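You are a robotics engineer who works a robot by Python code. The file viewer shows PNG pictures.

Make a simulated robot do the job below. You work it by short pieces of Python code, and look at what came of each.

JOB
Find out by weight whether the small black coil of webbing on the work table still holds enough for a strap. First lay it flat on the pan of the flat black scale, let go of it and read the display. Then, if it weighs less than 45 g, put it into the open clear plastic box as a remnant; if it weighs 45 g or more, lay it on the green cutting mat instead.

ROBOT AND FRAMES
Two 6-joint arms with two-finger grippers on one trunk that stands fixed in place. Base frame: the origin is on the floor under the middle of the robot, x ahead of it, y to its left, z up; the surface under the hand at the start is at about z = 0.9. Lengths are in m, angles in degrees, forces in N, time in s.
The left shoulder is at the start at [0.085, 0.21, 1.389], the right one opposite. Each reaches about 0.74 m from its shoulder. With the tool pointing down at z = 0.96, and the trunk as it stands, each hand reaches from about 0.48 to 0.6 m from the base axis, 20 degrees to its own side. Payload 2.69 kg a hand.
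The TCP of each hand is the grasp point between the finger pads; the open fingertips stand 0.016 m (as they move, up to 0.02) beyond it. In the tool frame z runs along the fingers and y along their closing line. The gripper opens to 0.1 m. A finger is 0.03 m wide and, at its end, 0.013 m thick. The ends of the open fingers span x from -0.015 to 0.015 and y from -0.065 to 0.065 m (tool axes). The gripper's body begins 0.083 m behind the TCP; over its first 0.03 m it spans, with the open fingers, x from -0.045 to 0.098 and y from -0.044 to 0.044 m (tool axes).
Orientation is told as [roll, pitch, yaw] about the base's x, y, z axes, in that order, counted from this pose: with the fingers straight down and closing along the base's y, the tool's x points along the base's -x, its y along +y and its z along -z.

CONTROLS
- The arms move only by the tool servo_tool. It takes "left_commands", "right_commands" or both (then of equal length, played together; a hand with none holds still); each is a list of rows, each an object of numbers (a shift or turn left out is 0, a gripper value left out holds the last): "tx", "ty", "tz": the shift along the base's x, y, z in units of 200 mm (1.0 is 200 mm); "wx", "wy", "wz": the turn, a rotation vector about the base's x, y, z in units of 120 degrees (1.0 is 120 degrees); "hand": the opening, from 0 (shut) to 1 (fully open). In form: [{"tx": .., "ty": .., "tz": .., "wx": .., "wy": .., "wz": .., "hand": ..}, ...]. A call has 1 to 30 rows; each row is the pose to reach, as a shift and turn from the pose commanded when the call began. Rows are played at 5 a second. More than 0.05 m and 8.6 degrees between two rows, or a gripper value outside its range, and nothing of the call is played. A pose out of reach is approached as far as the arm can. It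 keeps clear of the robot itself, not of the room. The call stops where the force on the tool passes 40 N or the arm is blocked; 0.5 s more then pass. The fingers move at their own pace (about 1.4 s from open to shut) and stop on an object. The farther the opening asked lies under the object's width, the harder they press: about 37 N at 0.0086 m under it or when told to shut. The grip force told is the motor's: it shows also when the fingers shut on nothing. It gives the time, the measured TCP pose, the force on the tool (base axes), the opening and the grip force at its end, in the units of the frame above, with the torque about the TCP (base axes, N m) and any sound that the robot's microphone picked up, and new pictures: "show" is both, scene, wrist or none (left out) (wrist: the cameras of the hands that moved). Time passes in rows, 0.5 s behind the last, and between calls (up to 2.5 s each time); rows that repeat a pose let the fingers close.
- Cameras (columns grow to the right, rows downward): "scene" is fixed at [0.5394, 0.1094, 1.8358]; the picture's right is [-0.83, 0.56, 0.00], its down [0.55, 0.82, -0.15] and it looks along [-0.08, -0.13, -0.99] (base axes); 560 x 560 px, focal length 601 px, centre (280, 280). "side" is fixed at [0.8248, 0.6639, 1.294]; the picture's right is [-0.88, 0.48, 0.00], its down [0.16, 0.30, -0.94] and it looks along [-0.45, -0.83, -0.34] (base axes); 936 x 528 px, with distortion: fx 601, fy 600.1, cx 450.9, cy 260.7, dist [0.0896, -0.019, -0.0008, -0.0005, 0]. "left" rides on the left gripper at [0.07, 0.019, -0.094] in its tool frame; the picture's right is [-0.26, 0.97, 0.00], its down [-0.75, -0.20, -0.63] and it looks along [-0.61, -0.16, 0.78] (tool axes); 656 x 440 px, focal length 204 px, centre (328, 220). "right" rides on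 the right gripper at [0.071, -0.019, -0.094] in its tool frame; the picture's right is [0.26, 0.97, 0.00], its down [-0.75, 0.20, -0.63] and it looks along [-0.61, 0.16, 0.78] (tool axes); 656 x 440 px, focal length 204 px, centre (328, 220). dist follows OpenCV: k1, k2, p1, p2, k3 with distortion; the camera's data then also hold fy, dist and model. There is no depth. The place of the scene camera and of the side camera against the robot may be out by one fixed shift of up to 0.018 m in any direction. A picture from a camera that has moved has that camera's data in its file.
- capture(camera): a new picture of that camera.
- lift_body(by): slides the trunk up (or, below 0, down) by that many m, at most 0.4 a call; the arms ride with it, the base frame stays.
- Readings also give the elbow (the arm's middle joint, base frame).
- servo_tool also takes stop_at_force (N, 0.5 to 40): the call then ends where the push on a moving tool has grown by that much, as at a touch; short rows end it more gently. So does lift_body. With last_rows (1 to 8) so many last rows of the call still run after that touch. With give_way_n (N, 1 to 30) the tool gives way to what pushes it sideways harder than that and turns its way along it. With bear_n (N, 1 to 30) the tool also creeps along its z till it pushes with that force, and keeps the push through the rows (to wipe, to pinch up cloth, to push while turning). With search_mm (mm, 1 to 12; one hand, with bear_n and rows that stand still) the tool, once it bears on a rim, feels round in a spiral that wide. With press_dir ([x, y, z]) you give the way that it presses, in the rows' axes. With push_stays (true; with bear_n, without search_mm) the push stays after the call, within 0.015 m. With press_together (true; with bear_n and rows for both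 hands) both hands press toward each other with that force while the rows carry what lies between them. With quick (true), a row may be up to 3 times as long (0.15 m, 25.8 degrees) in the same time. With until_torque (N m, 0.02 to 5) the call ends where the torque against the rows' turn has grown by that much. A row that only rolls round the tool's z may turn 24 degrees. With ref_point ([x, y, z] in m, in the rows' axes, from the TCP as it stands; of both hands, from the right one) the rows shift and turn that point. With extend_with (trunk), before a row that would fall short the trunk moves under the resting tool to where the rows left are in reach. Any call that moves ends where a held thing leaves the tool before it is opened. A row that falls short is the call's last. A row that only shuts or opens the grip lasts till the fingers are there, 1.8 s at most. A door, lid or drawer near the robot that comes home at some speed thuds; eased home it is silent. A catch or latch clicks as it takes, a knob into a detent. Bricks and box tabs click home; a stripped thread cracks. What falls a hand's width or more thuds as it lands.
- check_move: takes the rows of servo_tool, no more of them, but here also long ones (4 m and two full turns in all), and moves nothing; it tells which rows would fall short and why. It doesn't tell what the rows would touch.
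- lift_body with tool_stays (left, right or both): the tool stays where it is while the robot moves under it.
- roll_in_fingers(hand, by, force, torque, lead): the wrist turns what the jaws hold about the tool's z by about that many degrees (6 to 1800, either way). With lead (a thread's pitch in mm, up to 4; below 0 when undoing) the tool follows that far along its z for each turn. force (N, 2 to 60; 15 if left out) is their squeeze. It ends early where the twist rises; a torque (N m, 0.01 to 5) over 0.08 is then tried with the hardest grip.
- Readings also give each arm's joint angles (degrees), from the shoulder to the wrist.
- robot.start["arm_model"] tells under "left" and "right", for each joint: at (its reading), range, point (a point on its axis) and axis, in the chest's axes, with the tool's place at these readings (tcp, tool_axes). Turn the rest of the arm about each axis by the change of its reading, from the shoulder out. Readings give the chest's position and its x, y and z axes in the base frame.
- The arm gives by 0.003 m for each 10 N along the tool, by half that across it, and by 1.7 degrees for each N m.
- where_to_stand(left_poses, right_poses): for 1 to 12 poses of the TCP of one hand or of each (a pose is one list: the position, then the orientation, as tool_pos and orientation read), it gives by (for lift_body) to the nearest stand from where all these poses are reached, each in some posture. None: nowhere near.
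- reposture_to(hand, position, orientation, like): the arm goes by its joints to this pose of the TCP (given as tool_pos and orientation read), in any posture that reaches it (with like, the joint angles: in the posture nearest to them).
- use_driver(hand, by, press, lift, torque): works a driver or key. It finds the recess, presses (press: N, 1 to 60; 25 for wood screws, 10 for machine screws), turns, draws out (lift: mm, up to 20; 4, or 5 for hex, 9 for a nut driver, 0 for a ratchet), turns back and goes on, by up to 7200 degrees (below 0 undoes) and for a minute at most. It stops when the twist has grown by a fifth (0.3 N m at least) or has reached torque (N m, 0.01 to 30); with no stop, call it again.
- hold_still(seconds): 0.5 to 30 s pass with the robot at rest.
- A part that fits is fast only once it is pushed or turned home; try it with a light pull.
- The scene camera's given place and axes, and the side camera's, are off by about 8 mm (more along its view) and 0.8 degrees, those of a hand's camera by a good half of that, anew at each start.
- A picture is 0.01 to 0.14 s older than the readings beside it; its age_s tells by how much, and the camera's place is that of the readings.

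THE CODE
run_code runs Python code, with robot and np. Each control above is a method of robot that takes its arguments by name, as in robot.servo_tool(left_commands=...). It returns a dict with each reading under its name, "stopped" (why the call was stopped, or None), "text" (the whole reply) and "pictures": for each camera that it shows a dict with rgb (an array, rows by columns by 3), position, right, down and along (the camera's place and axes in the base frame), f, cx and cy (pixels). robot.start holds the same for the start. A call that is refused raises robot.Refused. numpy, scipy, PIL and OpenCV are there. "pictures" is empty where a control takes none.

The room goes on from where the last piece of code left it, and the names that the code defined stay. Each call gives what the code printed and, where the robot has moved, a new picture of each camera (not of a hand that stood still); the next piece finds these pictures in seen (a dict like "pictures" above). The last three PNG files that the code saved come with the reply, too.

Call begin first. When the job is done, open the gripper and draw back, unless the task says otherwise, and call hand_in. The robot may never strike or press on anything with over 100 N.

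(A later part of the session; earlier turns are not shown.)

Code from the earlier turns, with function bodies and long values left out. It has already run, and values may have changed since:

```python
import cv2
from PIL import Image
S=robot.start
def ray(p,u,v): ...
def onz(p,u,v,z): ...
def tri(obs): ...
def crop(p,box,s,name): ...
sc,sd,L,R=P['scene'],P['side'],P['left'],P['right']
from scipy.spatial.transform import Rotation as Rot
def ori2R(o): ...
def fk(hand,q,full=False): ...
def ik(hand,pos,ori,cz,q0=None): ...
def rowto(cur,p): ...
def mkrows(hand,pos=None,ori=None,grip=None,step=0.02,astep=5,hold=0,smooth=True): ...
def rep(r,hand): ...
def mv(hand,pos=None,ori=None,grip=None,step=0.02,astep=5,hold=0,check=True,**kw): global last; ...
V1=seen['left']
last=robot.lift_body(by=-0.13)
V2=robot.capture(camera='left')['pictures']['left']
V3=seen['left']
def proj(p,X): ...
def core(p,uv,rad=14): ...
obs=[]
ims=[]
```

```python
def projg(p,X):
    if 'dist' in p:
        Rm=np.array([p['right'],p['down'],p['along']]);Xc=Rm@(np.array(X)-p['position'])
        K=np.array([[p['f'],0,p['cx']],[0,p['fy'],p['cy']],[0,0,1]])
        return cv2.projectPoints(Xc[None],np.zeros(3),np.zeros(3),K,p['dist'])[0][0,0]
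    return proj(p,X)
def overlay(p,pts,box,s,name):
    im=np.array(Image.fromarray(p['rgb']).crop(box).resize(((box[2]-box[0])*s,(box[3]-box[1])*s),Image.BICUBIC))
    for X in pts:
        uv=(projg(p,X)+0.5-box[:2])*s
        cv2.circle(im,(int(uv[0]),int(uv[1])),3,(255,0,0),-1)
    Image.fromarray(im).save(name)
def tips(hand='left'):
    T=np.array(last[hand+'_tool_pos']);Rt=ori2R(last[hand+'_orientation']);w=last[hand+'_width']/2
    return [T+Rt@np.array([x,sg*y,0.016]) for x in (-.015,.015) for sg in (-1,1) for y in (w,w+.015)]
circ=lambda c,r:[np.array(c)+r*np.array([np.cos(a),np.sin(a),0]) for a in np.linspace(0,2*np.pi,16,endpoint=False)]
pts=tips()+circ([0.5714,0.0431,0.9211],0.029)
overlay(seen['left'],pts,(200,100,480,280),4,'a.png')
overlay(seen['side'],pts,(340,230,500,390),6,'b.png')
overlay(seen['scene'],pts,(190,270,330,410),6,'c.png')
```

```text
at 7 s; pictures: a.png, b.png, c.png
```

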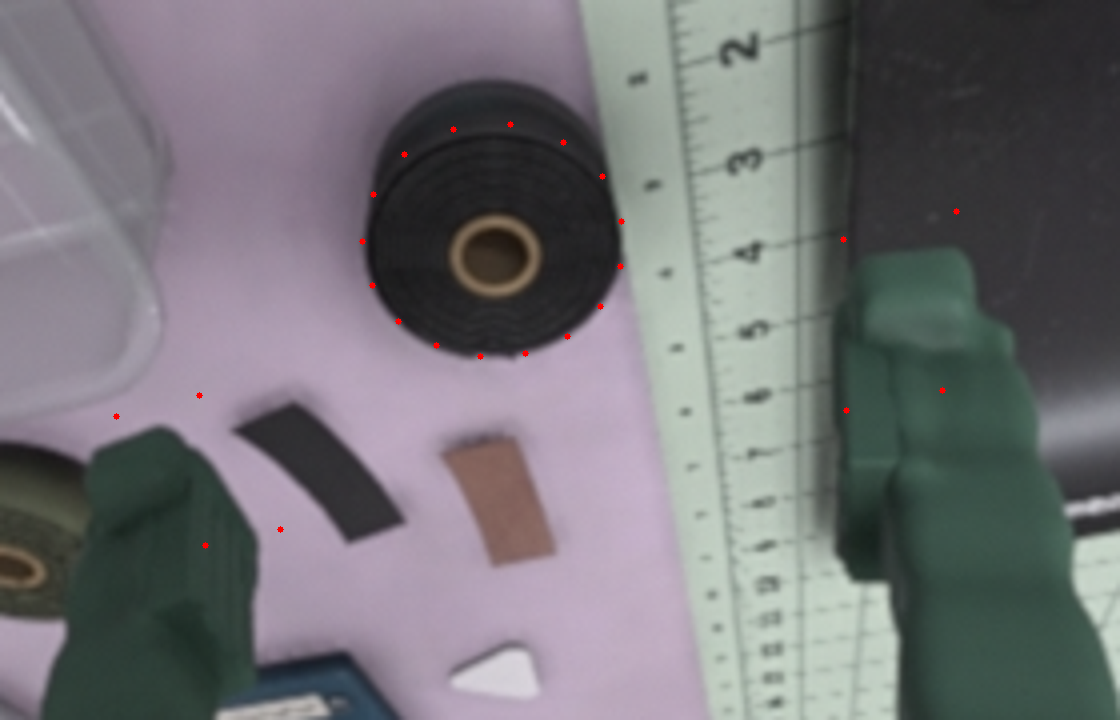

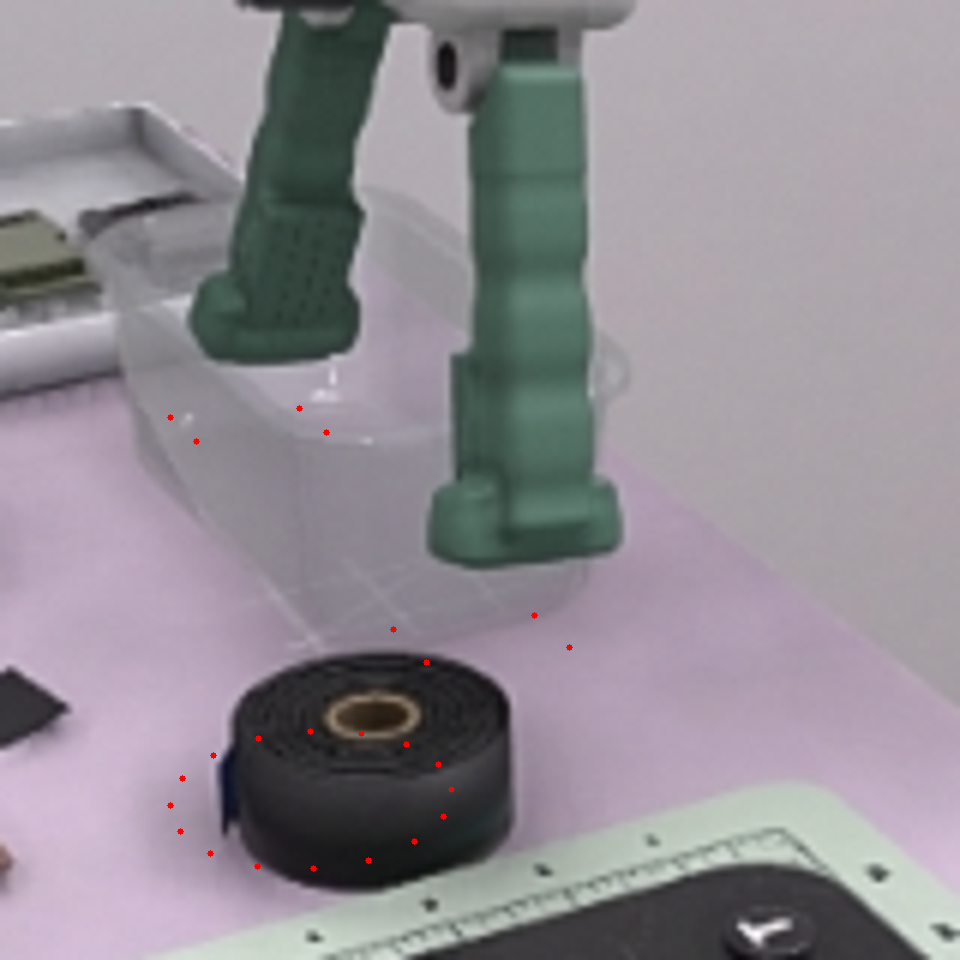

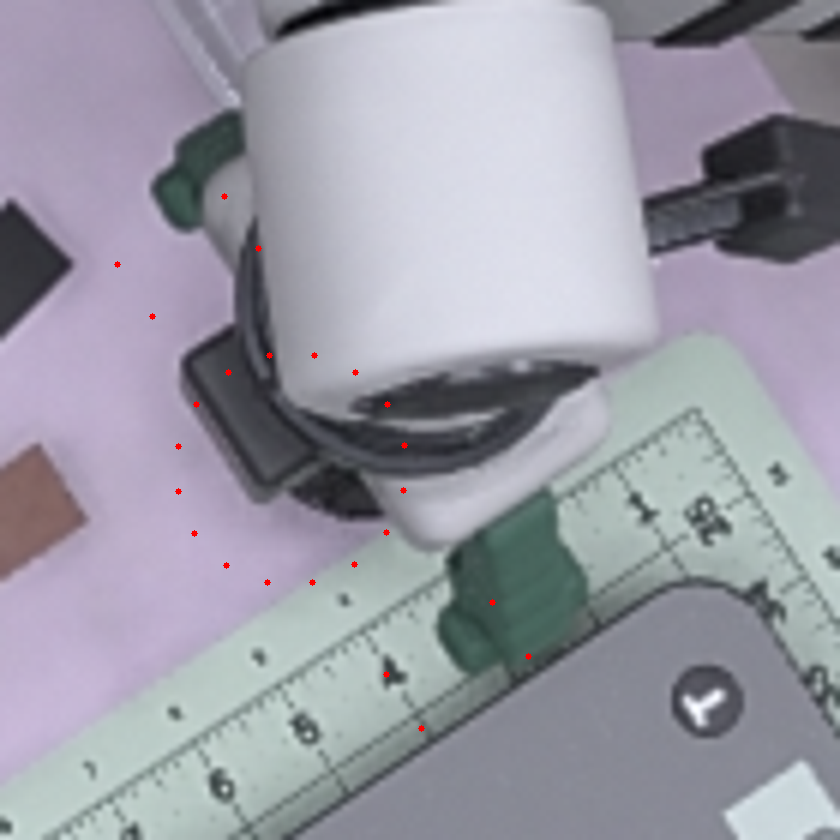

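```python
r=mv('left',[0.566,0.045,0.96],[0,-8,0],grip=0.82,step=0.012,hold=3)
r=mv('left',[0.566,0.045,0.925],[0,-8,0],step=0.005,hold=2,stop_at_force=4,show='both')
crop(r['pictures']['side'],(340,270,500,400),6,'b.png')
```

```text
stop None | t 8.7 | pos [0.5671, 0.0449, 0.9587] ori [-0.1, -8.0, 0.0] F [0.6, 0.4, -0.3] w 0.0821 gf 0.0 q [57.1, -14.9, 0.0, 55.0, -5.1, -101.1, 25.1] chest [0.0004, -0.0004, 1.2531]
["left joints allow a turn about the tool's z of: [190.0, -140.0]"]
NOT MOVED left hand would fall short: row 4, 5, 6, 7, 8, 9 (row 4: the arm would meet the robot's body; short by 0.008 m and 0.0 degrees; the last pose is in reach with the trunk moved by -0.05 m; with extend_with the robot looks for a place from which the rows are in reach)
Traceback (most recent call last):
  File "code10", line 4, in <module>
    crop(r['pictures']['side'],(340,270,500,400),6,'b.png')
         ~^^^^^^^^^^^^
TypeError: 'NoneType' object is not subscriptable
at 9 s; pictures: scene, left, side
```

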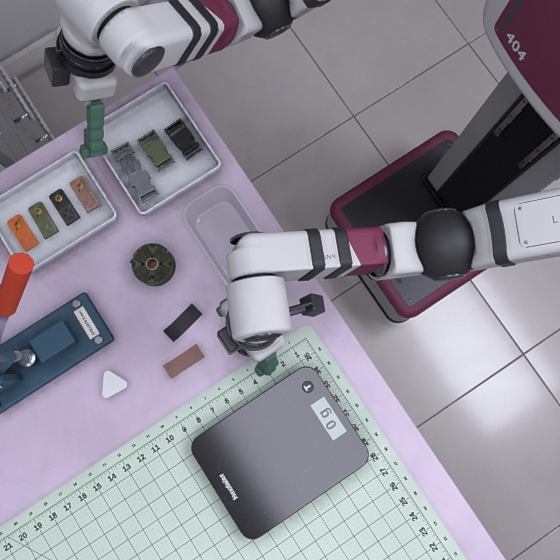

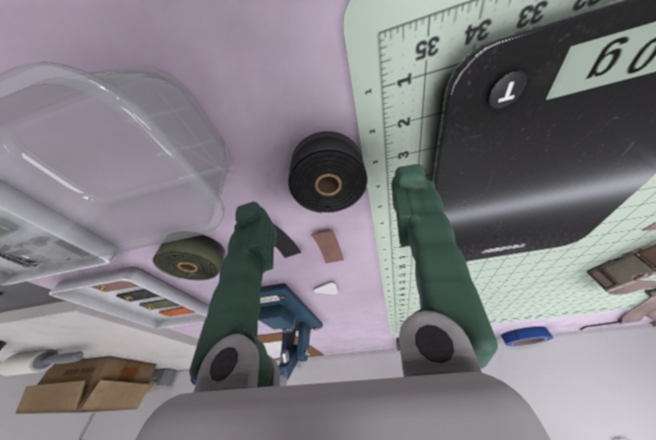

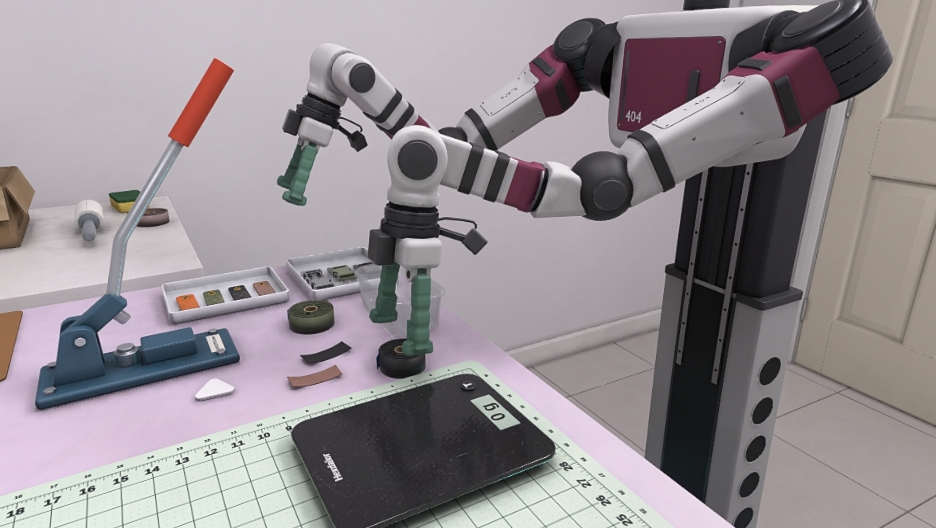

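```python
r=mv('left',[0.567,0.045,0.96],[0,-3,0],astep=2,hold=2)
last=robot.lift_body(by=-0.04,tool_stays='left');rep(last,'left');rep(last,'right')
print(robot.check_move(left_commands=mkrows('left',[0.567,0.045,0.922],[0,-3,0],step=0.005))['text'])
```

```text
stop None | t 9.8 | pos [0.5669, 0.0458, 0.9623] ori [0.0, -3.1, 0.0] F [-0.3, 0.2, 0.5] w 0.0821 gf 0.1 q [62.4, -12.7, 0.0, 46.5, 0.6, -101.7, 26.4] chest [0.0004, -0.0005, 1.2531]
["left joints allow a turn about the tool's z of: [190.0, -140.0]"]
stop None | t 11.1 | pos [0.5666, 0.0444, 0.9618] ori [0.1, -3.1, 0.0] F [-0.3, 0.0, 0.3] w 0.0821 gf 0.0 q [65.2, -12.0, 0.0, 51.4, 2.3, -108.9, 27.1] chest [0.0003, -0.0005, 1.2124]
stop None | t 11.1 | pos [0.5898, -0.3296, 1.0212] ori [0.2, -25.0, -9.9] F [0.5, 0.2, 1.0] w 0.1 gf 0.1 q [46.3, 24.6, 0.0, 87.9, 19.7, -108.7, 20.0] chest [0.0003, -0.0005, 1.2124]
every row is in reach
at 11 s; pictures: scene, right, left, side
```

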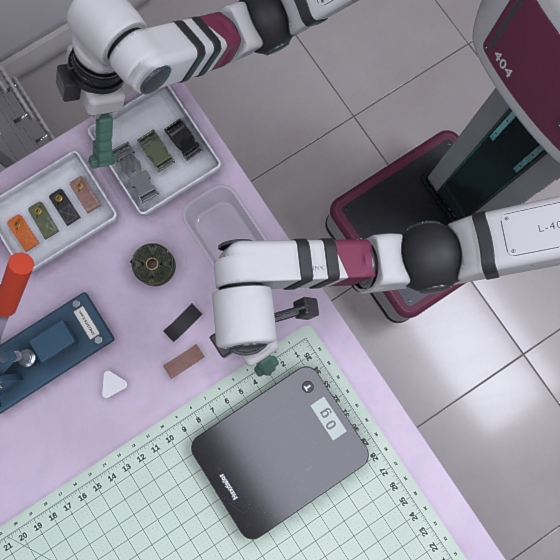

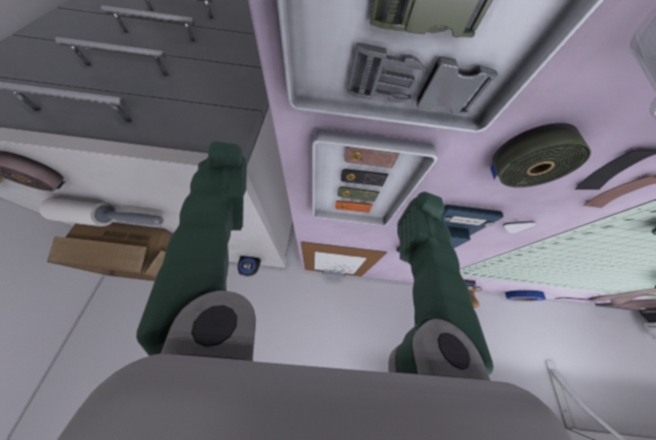

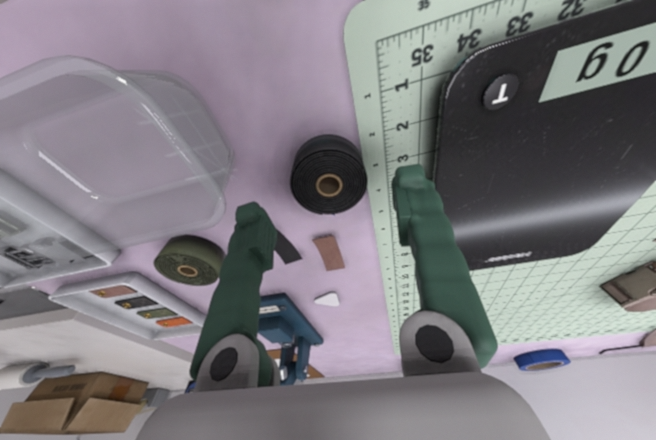

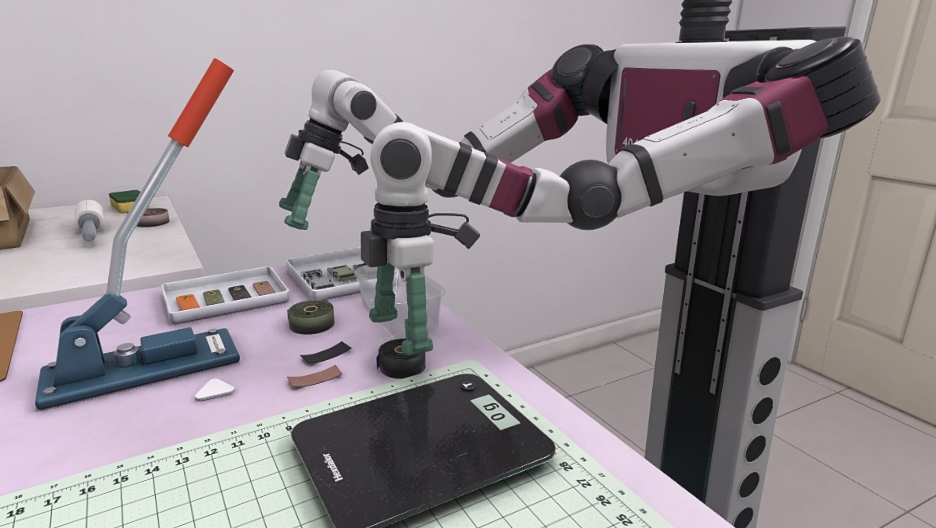

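```python
r=mv('left',[0.567,0.045,0.924],[0,-3,0],step=0.005,hold=2,stop_at_force=4,show='both')
p=robot.capture(camera='side')['pictures']['side']
crop(p,(340,290,480,400),7,'b.png')
```

```text
stop None | t 13.4 | pos [0.5681, 0.0456, 0.9226] ori [0.1, -3.1, 0.0] F [-0.2, 0.3, -0.2] w 0.0821 gf 0.0 q [62.8, -12.5, 0.0, 46.2, 0.9, -101.7, 26.4] chest [0.0002, -0.0004, 1.2125]
["left joints allow a turn about the tool's z of: [190.0, -140.0]"]
at 13 s; pictures: scene, left, side, b.png
```

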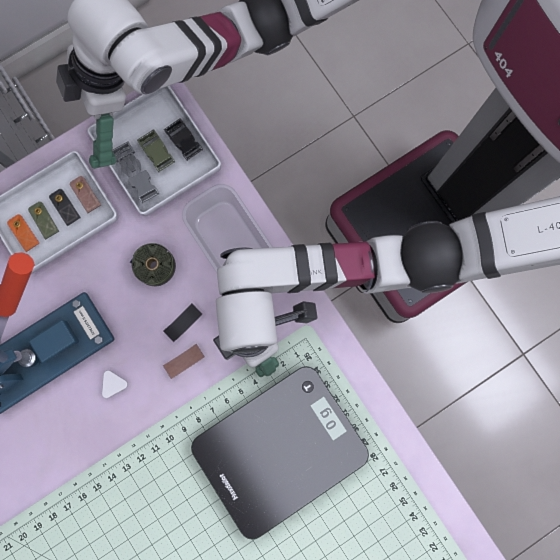

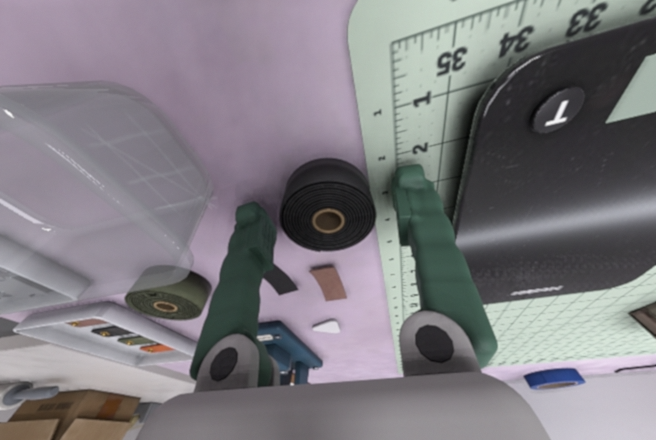

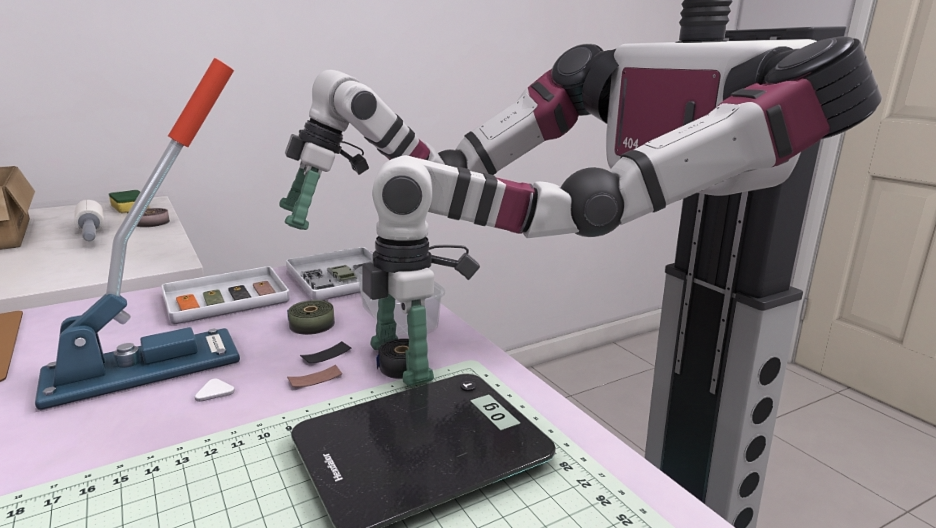

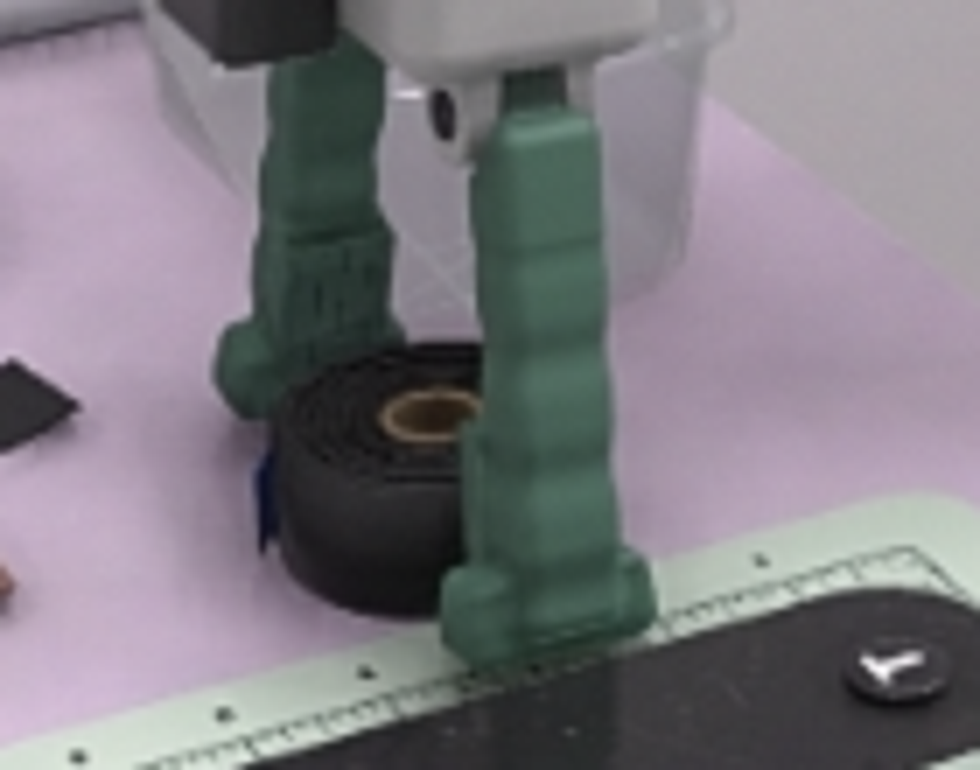

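```python
def grip(hand,vals):
    global last
    r=robot.servo_tool(**{hand+'_commands':[{'hand':float(v)} for v in vals]});last=r;rep(r,hand);return r
r=grip('left',[0.7,0.62,0.57,0.53,0.53])
r=grip('left',[0.49,0.49,0.49])
```

```text
stop None | t 15.6 | pos [0.5679, 0.0457, 0.9231] ori [0.1, -3.1, 0.0] F [-0.4, 0.7, -0.2] w 0.0576 gf 15.2 q [62.8, -12.5, 0.0, 46.3, 0.9, -101.9, 26.4] chest [0.0002, -0.0004, 1.2125]
stop None | t 16.8 | pos [0.568, 0.0456, 0.9231] ori [0.1, -3.1, 0.0] F [0.1, 0.3, 0.7] w 0.0576 gf 28.4 q [62.9, -12.5, 0.0, 46.1, 0.9, -101.8, 26.4] chest [0.0002, -0.0004, 1.2125]
at 17 s; pictures: scene, left, side
```

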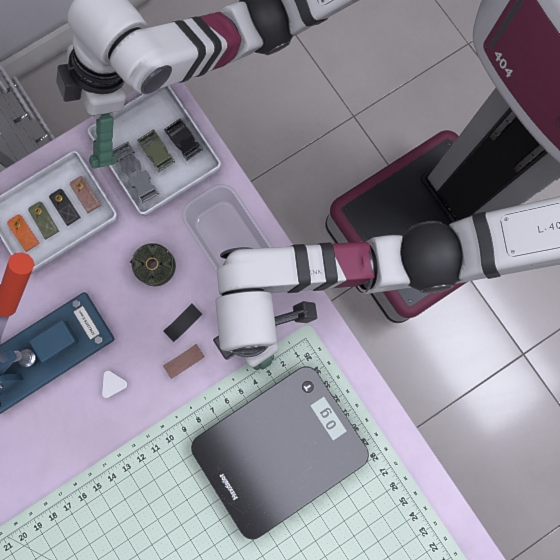

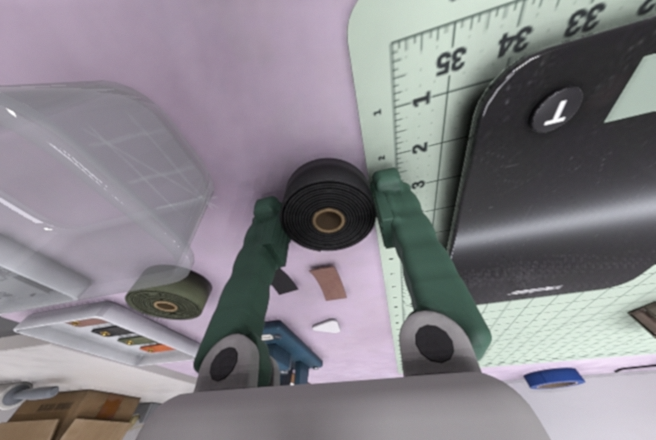

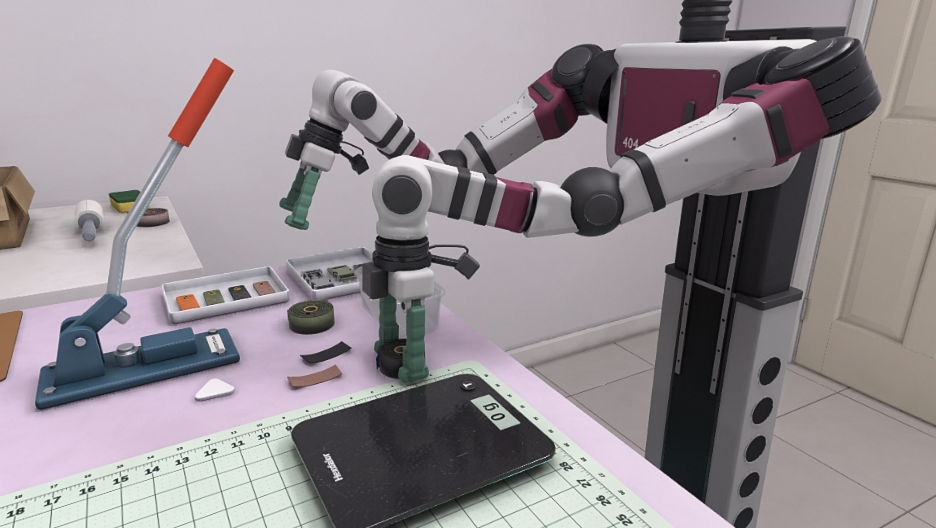

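```python
r=mv('left',[0.568,0.047,0.978],[0,-3,0],step=0.01,hold=1)
if r and r['left_width']>0.05 and not r['stopped']:
    r=mv('left',[0.622,0.208,0.975],[0,-3,0],step=0.015,hold=2)
print(robot.check_move(left_commands=mkrows('left',[0.622,0.208,0.93],[0,-3,0],step=0.005))['text'])
```

```text
stop None | t 18.3 | pos [0.5674, 0.0455, 0.9778] ori [0.1, -2.9, 0.0] F [0.2, 0.1, -0.8] w 0.0576 gf 28.1 q [66.3, -11.3, 0.0, 53.2, 3.2, -111.9, 27.3] chest [0.0002, -0.0004, 1.2125]
["left joints allow a turn about the tool's z of: [200.0, -140.0]"]
stop None | t 21.2 | pos [0.6221, 0.2097, 0.9752] ori [0.2, -3.1, 0.0] F [-0.8, -0.4, 0.4] w 0.0576 gf 28.1 q [71.9, 9.6, 0.0, 33.3, 14.4, -99.8, 10.6] chest [0.0004, -0.0002, 1.2125]
["left joints allow a turn about the tool's z of: [180.0, -160.0]"]
every row is in reach
at 21 s; pictures: scene, left, side
```

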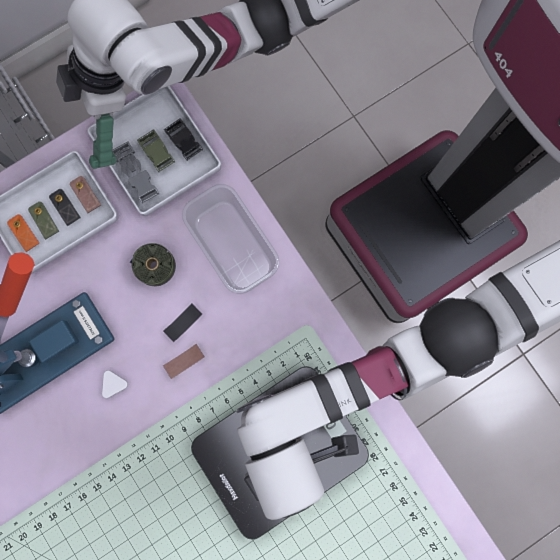

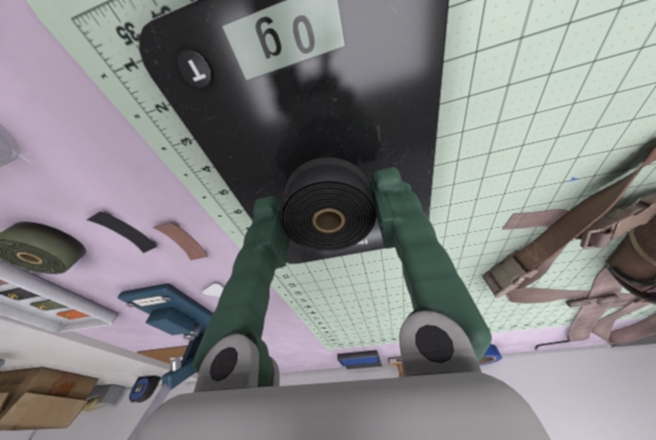

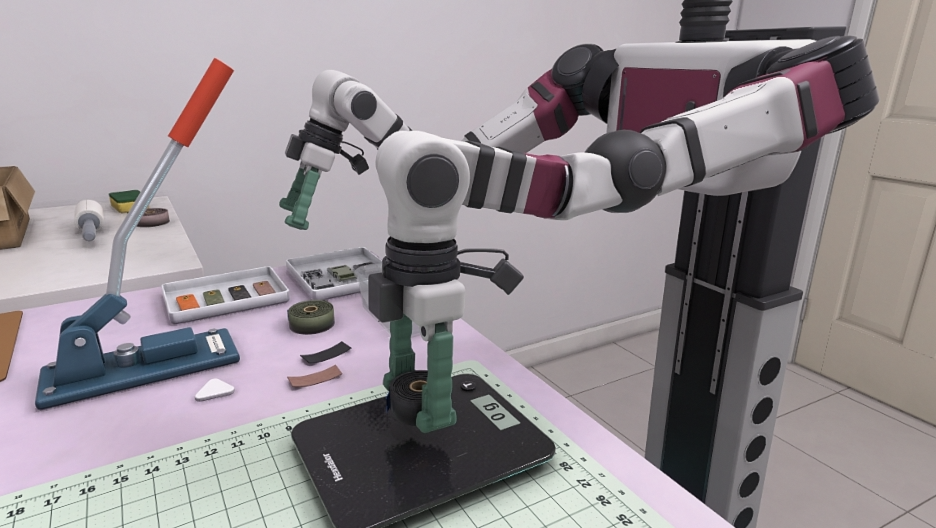

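```python
r=mv('left',[0.622,0.209,0.955],[0,-3,0],step=0.005,hold=1,stop_at_force=3)
if not r['stopped']:
    rows=[{'tz':-0.001*i/0.2} for i in range(1,23)]
    r=robot.servo_tool(left_commands=rows,stop_at_force=2.5);last=r;rep(r,'left');print(r['text'])
p=robot.capture(camera='side')['pictures']['side']
crop(p,(360,350,540,470),6,'b.png')
```

```text
stop None | t 22.8 | pos [0.6212, 0.2091, 0.955] ori [0.1, -2.9, 0.0] F [-0.4, 0.2, -0.7] w 0.0576 gf 28.1 q [71.6, 9.0, 0.0, 29.3, 14.0, -95.6, 10.1] chest [0.0003, -0.0004, 1.2125]
["left joints allow a turn about the tool's z of: [180.0, -160.0]"]
stop stopped in row 15 (left hand): the force on the tool changed by as much as was asked; the commanded pose now lies on the row's line, as far along as the tool got | t 26.3 | pos [0.623, 0.2077, 0.9417] ori [-0.2, -2.9, -0.1] F [0.1, -0.5, -0.3] w 0.0576 gf 28.1 q [72.2, 8.6, 0.0, 25.2, 14.1, -92.0, 9.6] chest [0.0002, -0.0004, 1.2125]
time: 26.3
left_tool_pos: [0.623, 0.2077, 0.9417]
left_orientation: [-0.2, -2.9, -0.1]
left_force: [0.1, -0.5, -0.3]
left_moment: [0.03, 0.03, 0.01]
left_width: 0.0576
left_finger_force: 28.1
left_joint angles: [72.2, 8.6, 0.0, 25.2, 14.1, -92.0, 9.6]
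left_elbow: [0.3677, 0.1854, 1.1524]
right_tool_pos: [0.5898, -0.3304, 1.0193]
right_orientation: [0.2, -24.9, -9.9]
right_force: [0.5, -0.4, -0.6]
right_moment: [0.02, -0.02, -0.02]
right_width: 0.1
right_finger_force: 0.1
right_joint angles: [46.1, 24.6, 0.0, 88.1, 19.7, -108.8, 20.0]
right_elbow: [0.3061, -0.3002, 1.0578]
left joints allow a turn about the tool's z of: [180.0, -160.0]
trunk travel left (down, up): [-0.77, 0.17]
chest position: [0.0002, -0.0004, 1.2125]
chest axes: [[1.0, 0.0, -0.0001], [0.0, 1.0, 0.0001], [0.0001, -0.0001, 1.0]]
stopped in row 15 (left hand): the force on the tool changed by as much as was asked; the commanded pose now lies on the row's line, as far along as the tool got
at 26 s; pictures: scene, left, side, b.png
```

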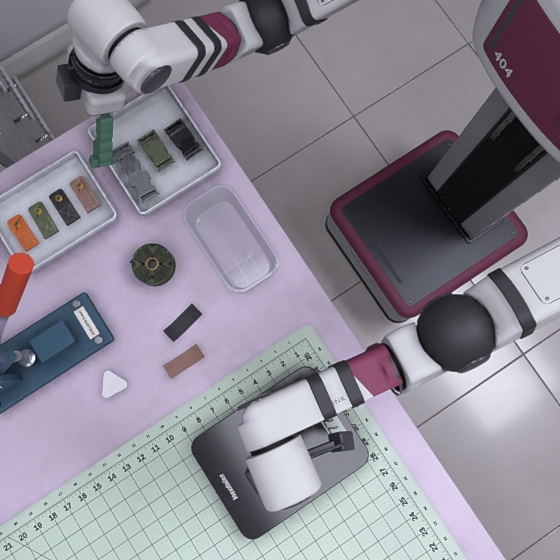

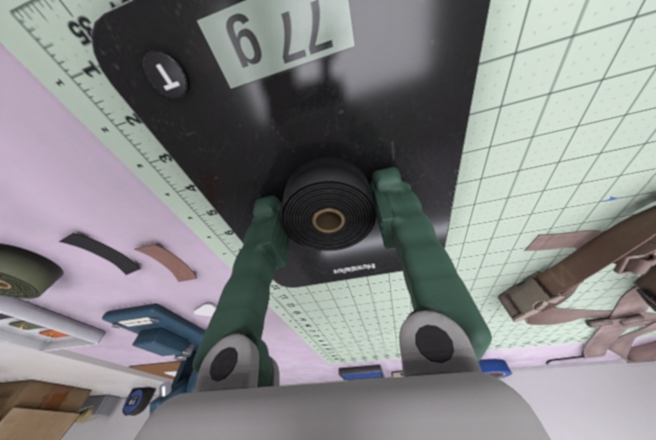

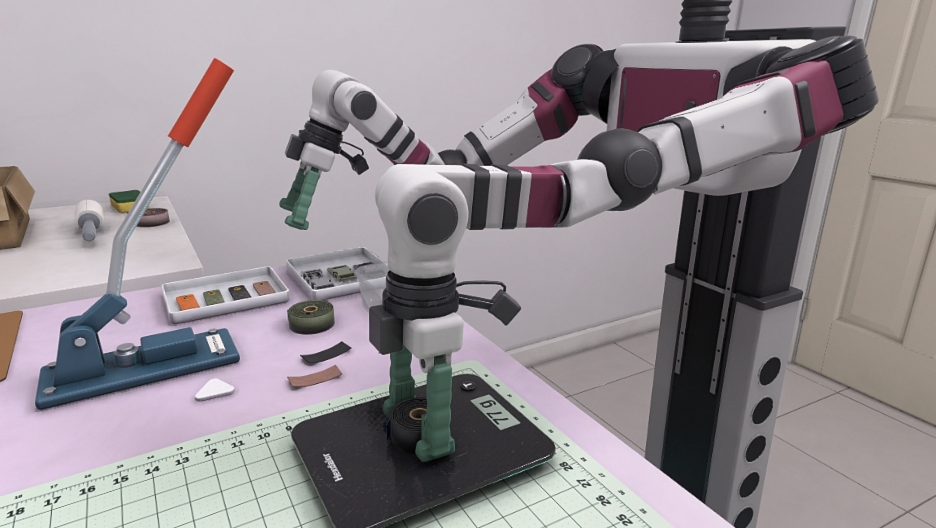

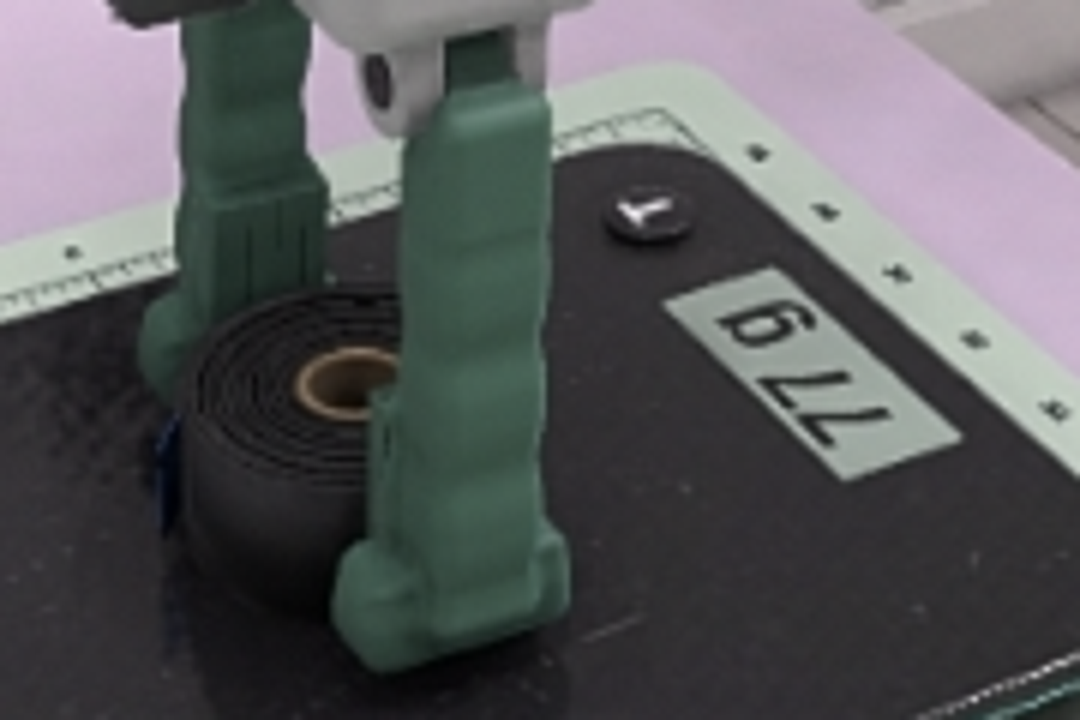

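```python
r=grip('left',[0.56,0.62,0.7,0.82,0.82])
r=mv('left',[0.615,0.208,1.01],[0,-3,0],step=0.01,hold=1)
last=robot.hold_still(seconds=3)
a=robot.capture(camera='left')['pictures']['left'];a2=robot.capture(camera='side')['pictures']['side']
last=robot.hold_still(seconds=2)
b=robot.capture(camera='left')['pictures']['left'];b2=robot.capture(camera='side')['pictures']['side']
ims=[np.array(Image.fromarray(x['rgb']).crop((200,0,400,120)).rotate(180).resize((600,360),Image.BICUBIC)) for x in (a,b)]
ims2=[np.array(Image.fromarray(x['rgb']).crop((445,382,545,442)).resize((600,360),Image.BICUBIC)) for x in (a2,b2)]
Image.fromarray(np.vstack([np.hstack(ims),np.hstack(ims2)])).save('a.png')
```

```text
stop None | t 28.3 | pos [0.6207, 0.2082, 0.9423] ori [-0.2, -2.9, -0.1] F [-0.7, 0.0, 0.0] w 0.0817 gf 0.0 q [72.0, 8.7, 0.0, 25.4, 14.0, -92.1, 9.6] chest [0.0003, -0.0004, 1.2125]
stop None | t 30.0 | pos [0.6151, 0.207, 1.0112] ori [-0.1, -2.9, -0.1] F [-0.4, -0.7, -0.2] w 0.0817 gf 0.1 q [72.0, 10.5, 0.0, 41.8, 15.5, -108.3, 12.3] chest [0.0001, -0.0004, 1.2125]
["left joints allow a turn about the tool's z of: [180.0, -160.0]"]
at 35 s; pictures: scene, left, side, a.png
```

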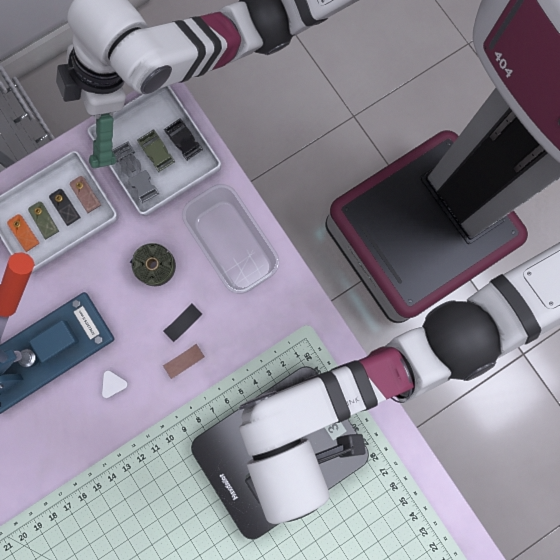

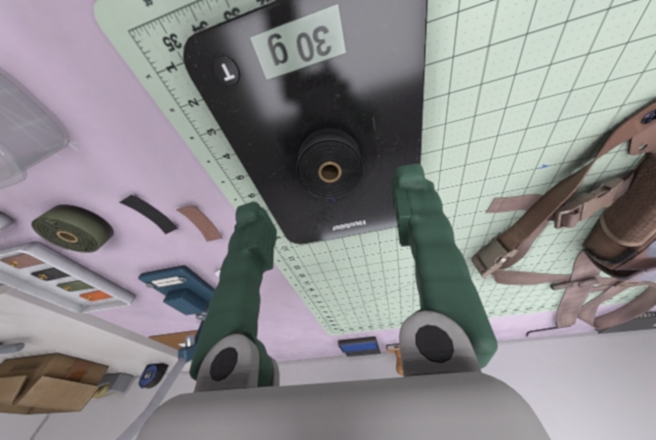

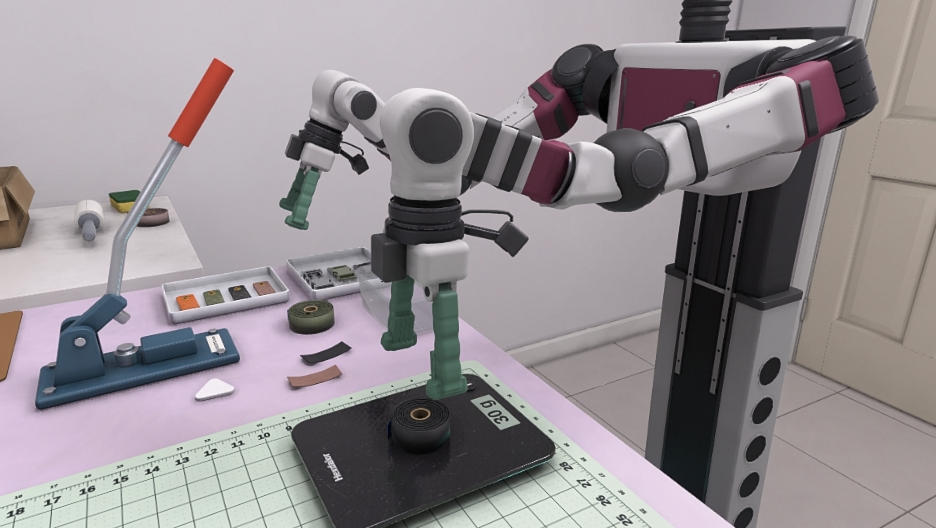

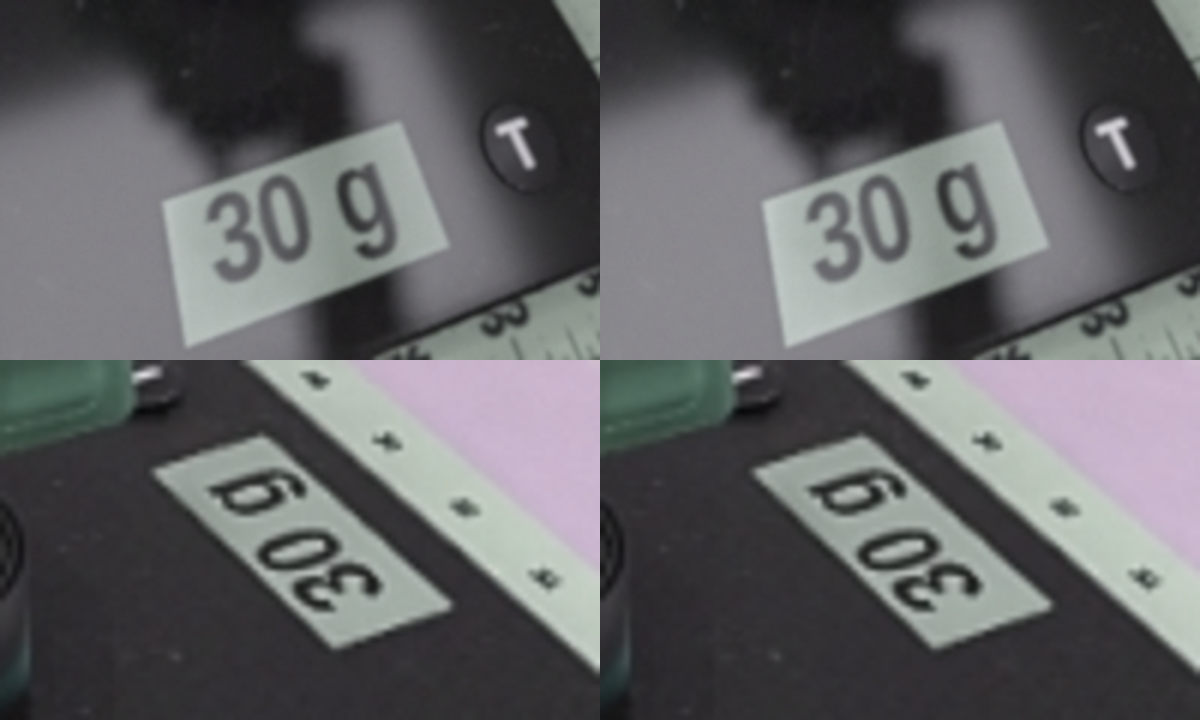

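```python
V5=seen['left'];SC=seen['scene'];SD=seen['side']
crop(SC,(170,170,300,305),7,'a.png')
crop(V3,(0,40,270,250),4,'b.png')
crop(R,(360,25,560,185),5,'c.png')
for y in (0.02,0,-0.03,-0.06,-0.09):
    for dz in (-0.30,-0.25,-0.2,-0.15,-0.1,-0.05,0,0.05):
        q,e=ik('left',[0.507 if y<-0.01 else 0.56,y,1.2125+dz],[0,0,0],1.2125)
        if e<0.002:
            c=robot.check_move(left_commands=mkrows('left',[0.507 if y<-0.01 else 0.56,y,1.2125+dz],[0,0,0],step=1,astep=100))['text']
        else: c=''
        print(y,dz,q,e,c[:110])
```

```text
0.02 -0.3 [ 67.7 -14.3   0.   34.9   3.7 -97.2  29.4] 0.0 every row is in reach
0.02 -0.25 [  69.7  -13.5    0.    43.4    5.1 -107.3   30.2] 0.0 every row is in reach
0.02 -0.2 [  73.9  -12.1    0.    47.4    8.1 -114.9   31.7] 0.0 every row is in reach
0.02 -0.15 [  84.4   -9.2    0.    37.7   14.3 -115.    33. ] 0.0108 
0.02 -0.1 [  95.    -6.4    0.    27.7   19.6 -115.    32.9] 0.0129 
0.02 -0.05 [ 104.6   -3.9    0.    18.9   23.5 -115.    32. ] 0.0069 
0.02 0 [ 112.9   -1.5    0.    11.8   26.2 -115.    30.8] 0.0055 
0.02 0.05 [ 120.     0.6    0.     6.5   27.9 -115.    29.6] 0.023 
0 -0.3 [ 73.3 -15.5   0.   24.8   5.7 -91.6  31.5] 0.0 every row is in reach
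0 -0.25 [  73.3  -14.9    0.    36.7    6.2 -103.6   32.3] 0.0 every row is in reach
0 -0.2 [  77.2  -13.6    0.    41.4    9.  -111.5   33.6] 0.0 every row is in reach
0 -0.15 [  84.7  -11.2    0.    38.3   13.9 -115.    35. ] 0.0036 
0 -0.1 [  95.1   -8.4    0.    28.9   19.5 -115.    35.2] 0.006 
0 -0.05 [ 104.6   -5.8    0.    20.4   23.8 -115.    34.5] 0.0006 left hand would fall short: row 1 (row 1: joint 5 at its end (1 is at the shoulder); short by 0.209 m and 2.0 
0 0 [ 112.8   -3.4    0.    13.5   26.8 -115.    33.3] 0.0112 
0 0.05 [ 119.9   -1.1    0.     8.2   28.7 -115.    32.2] 0.0281 
-0.03 -0.3 [  60.5  -23.     0.    47.9   -3.7 -105.    33.4] 0.0096 
-0.03 -0.25 [  63.4  -23.     0.    55.4   -2.5 -114.5   34.3] 0.0064 
-0.03 -0.2 [  73.5  -21.     0.    47.8    3.7 -115.    37.9] 0.0232 
-0.03 -0.15 [  87.1  -17.     0.    35.4   13.8 -115.    40.5] 0.0352 
-0.03 -0.1 [  99.9  -13.4    0.    23.6   21.8 -115.    40.6] 0.0364 
-0.03 -0.05 [ 116.5  -10.3    0.     2.    28.8 -108.3   36.2] 0.0246 
-0.03 0 [ 121.8   -7.7    0.     2.    31.1 -112.4   36.3] 0.0121 
-0.03 0.05 [ 126.4   -5.2    0.     2.    32.8 -115.    36.4] 0.0065 
-0.06 -0.3 [ 71.6 -23.    0.   29.    3.2 -95.4  38. ] 0.0171 
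-0.06 -0.25 [  71.4  -23.     0.    41.9    3.1 -107.8   38.6] 0.0147 
-0.06 -0.2 [  75.3  -23.     0.    46.7    4.7 -115.    40.7] 0.0094 
-0.06 -0.15 [  87.3  -19.9    0.    36.9   13.2 -115.    43.4] 0.0208 
-0.06 -0.1 [  99.5  -16.4    0.    26.4   21.5 -115.    44.1] 0.023 
-0.06 -0.05 [ 117.8  -13.     0.     2.    30.  -106.7   39.1] 0.0123 
-0.06 0 [ 123.   -10.3    0.     2.    32.5 -110.7   39.2] 0.0 left hand would fall short: row 1 (row 1: joint 5 at its end (1 is at the shoulder); short by 0.314 m and 3.0 
-0.06 0.05 [ 126.5   -7.6    0.     4.5   34.3 -115.    40.2] 0.0147 
-0.09 -0.3 [ 87.9 -23.    0.    2.   14.4 -79.4  38.5] 0.0225 
-0.09 -0.25 [ 94.6 -23.    0.    2.   17.4 -85.2  40.2] 0.0144 
-0.09 -0.2 [  84.6  -23.     0.    31.8   11.1 -107.2   43.8] 0.0127 
-0.09 -0.15 [  87.6  -22.7    0.    38.3   12.8 -115.    46.2] 0.0051 
-0.09 -0.1 [  99.1  -19.1    0.    29.1   21.2 -115.    47.3] 0.0081 
-0.09 -0.05 [ 109.4  -15.8    0.    20.7   27.7 -115.    46.9] 0.0031 
-0.09 0 [ 118.3  -12.8    0.    13.8   32.3 -115.    45.7] 0.0086 
-0.09 0.05 [ 125.6  -10.     0.     8.4   35.4 -115.    44.3] 0.0256
at 35 s; pictures: scene, side, a.png, b.png, c.png
```

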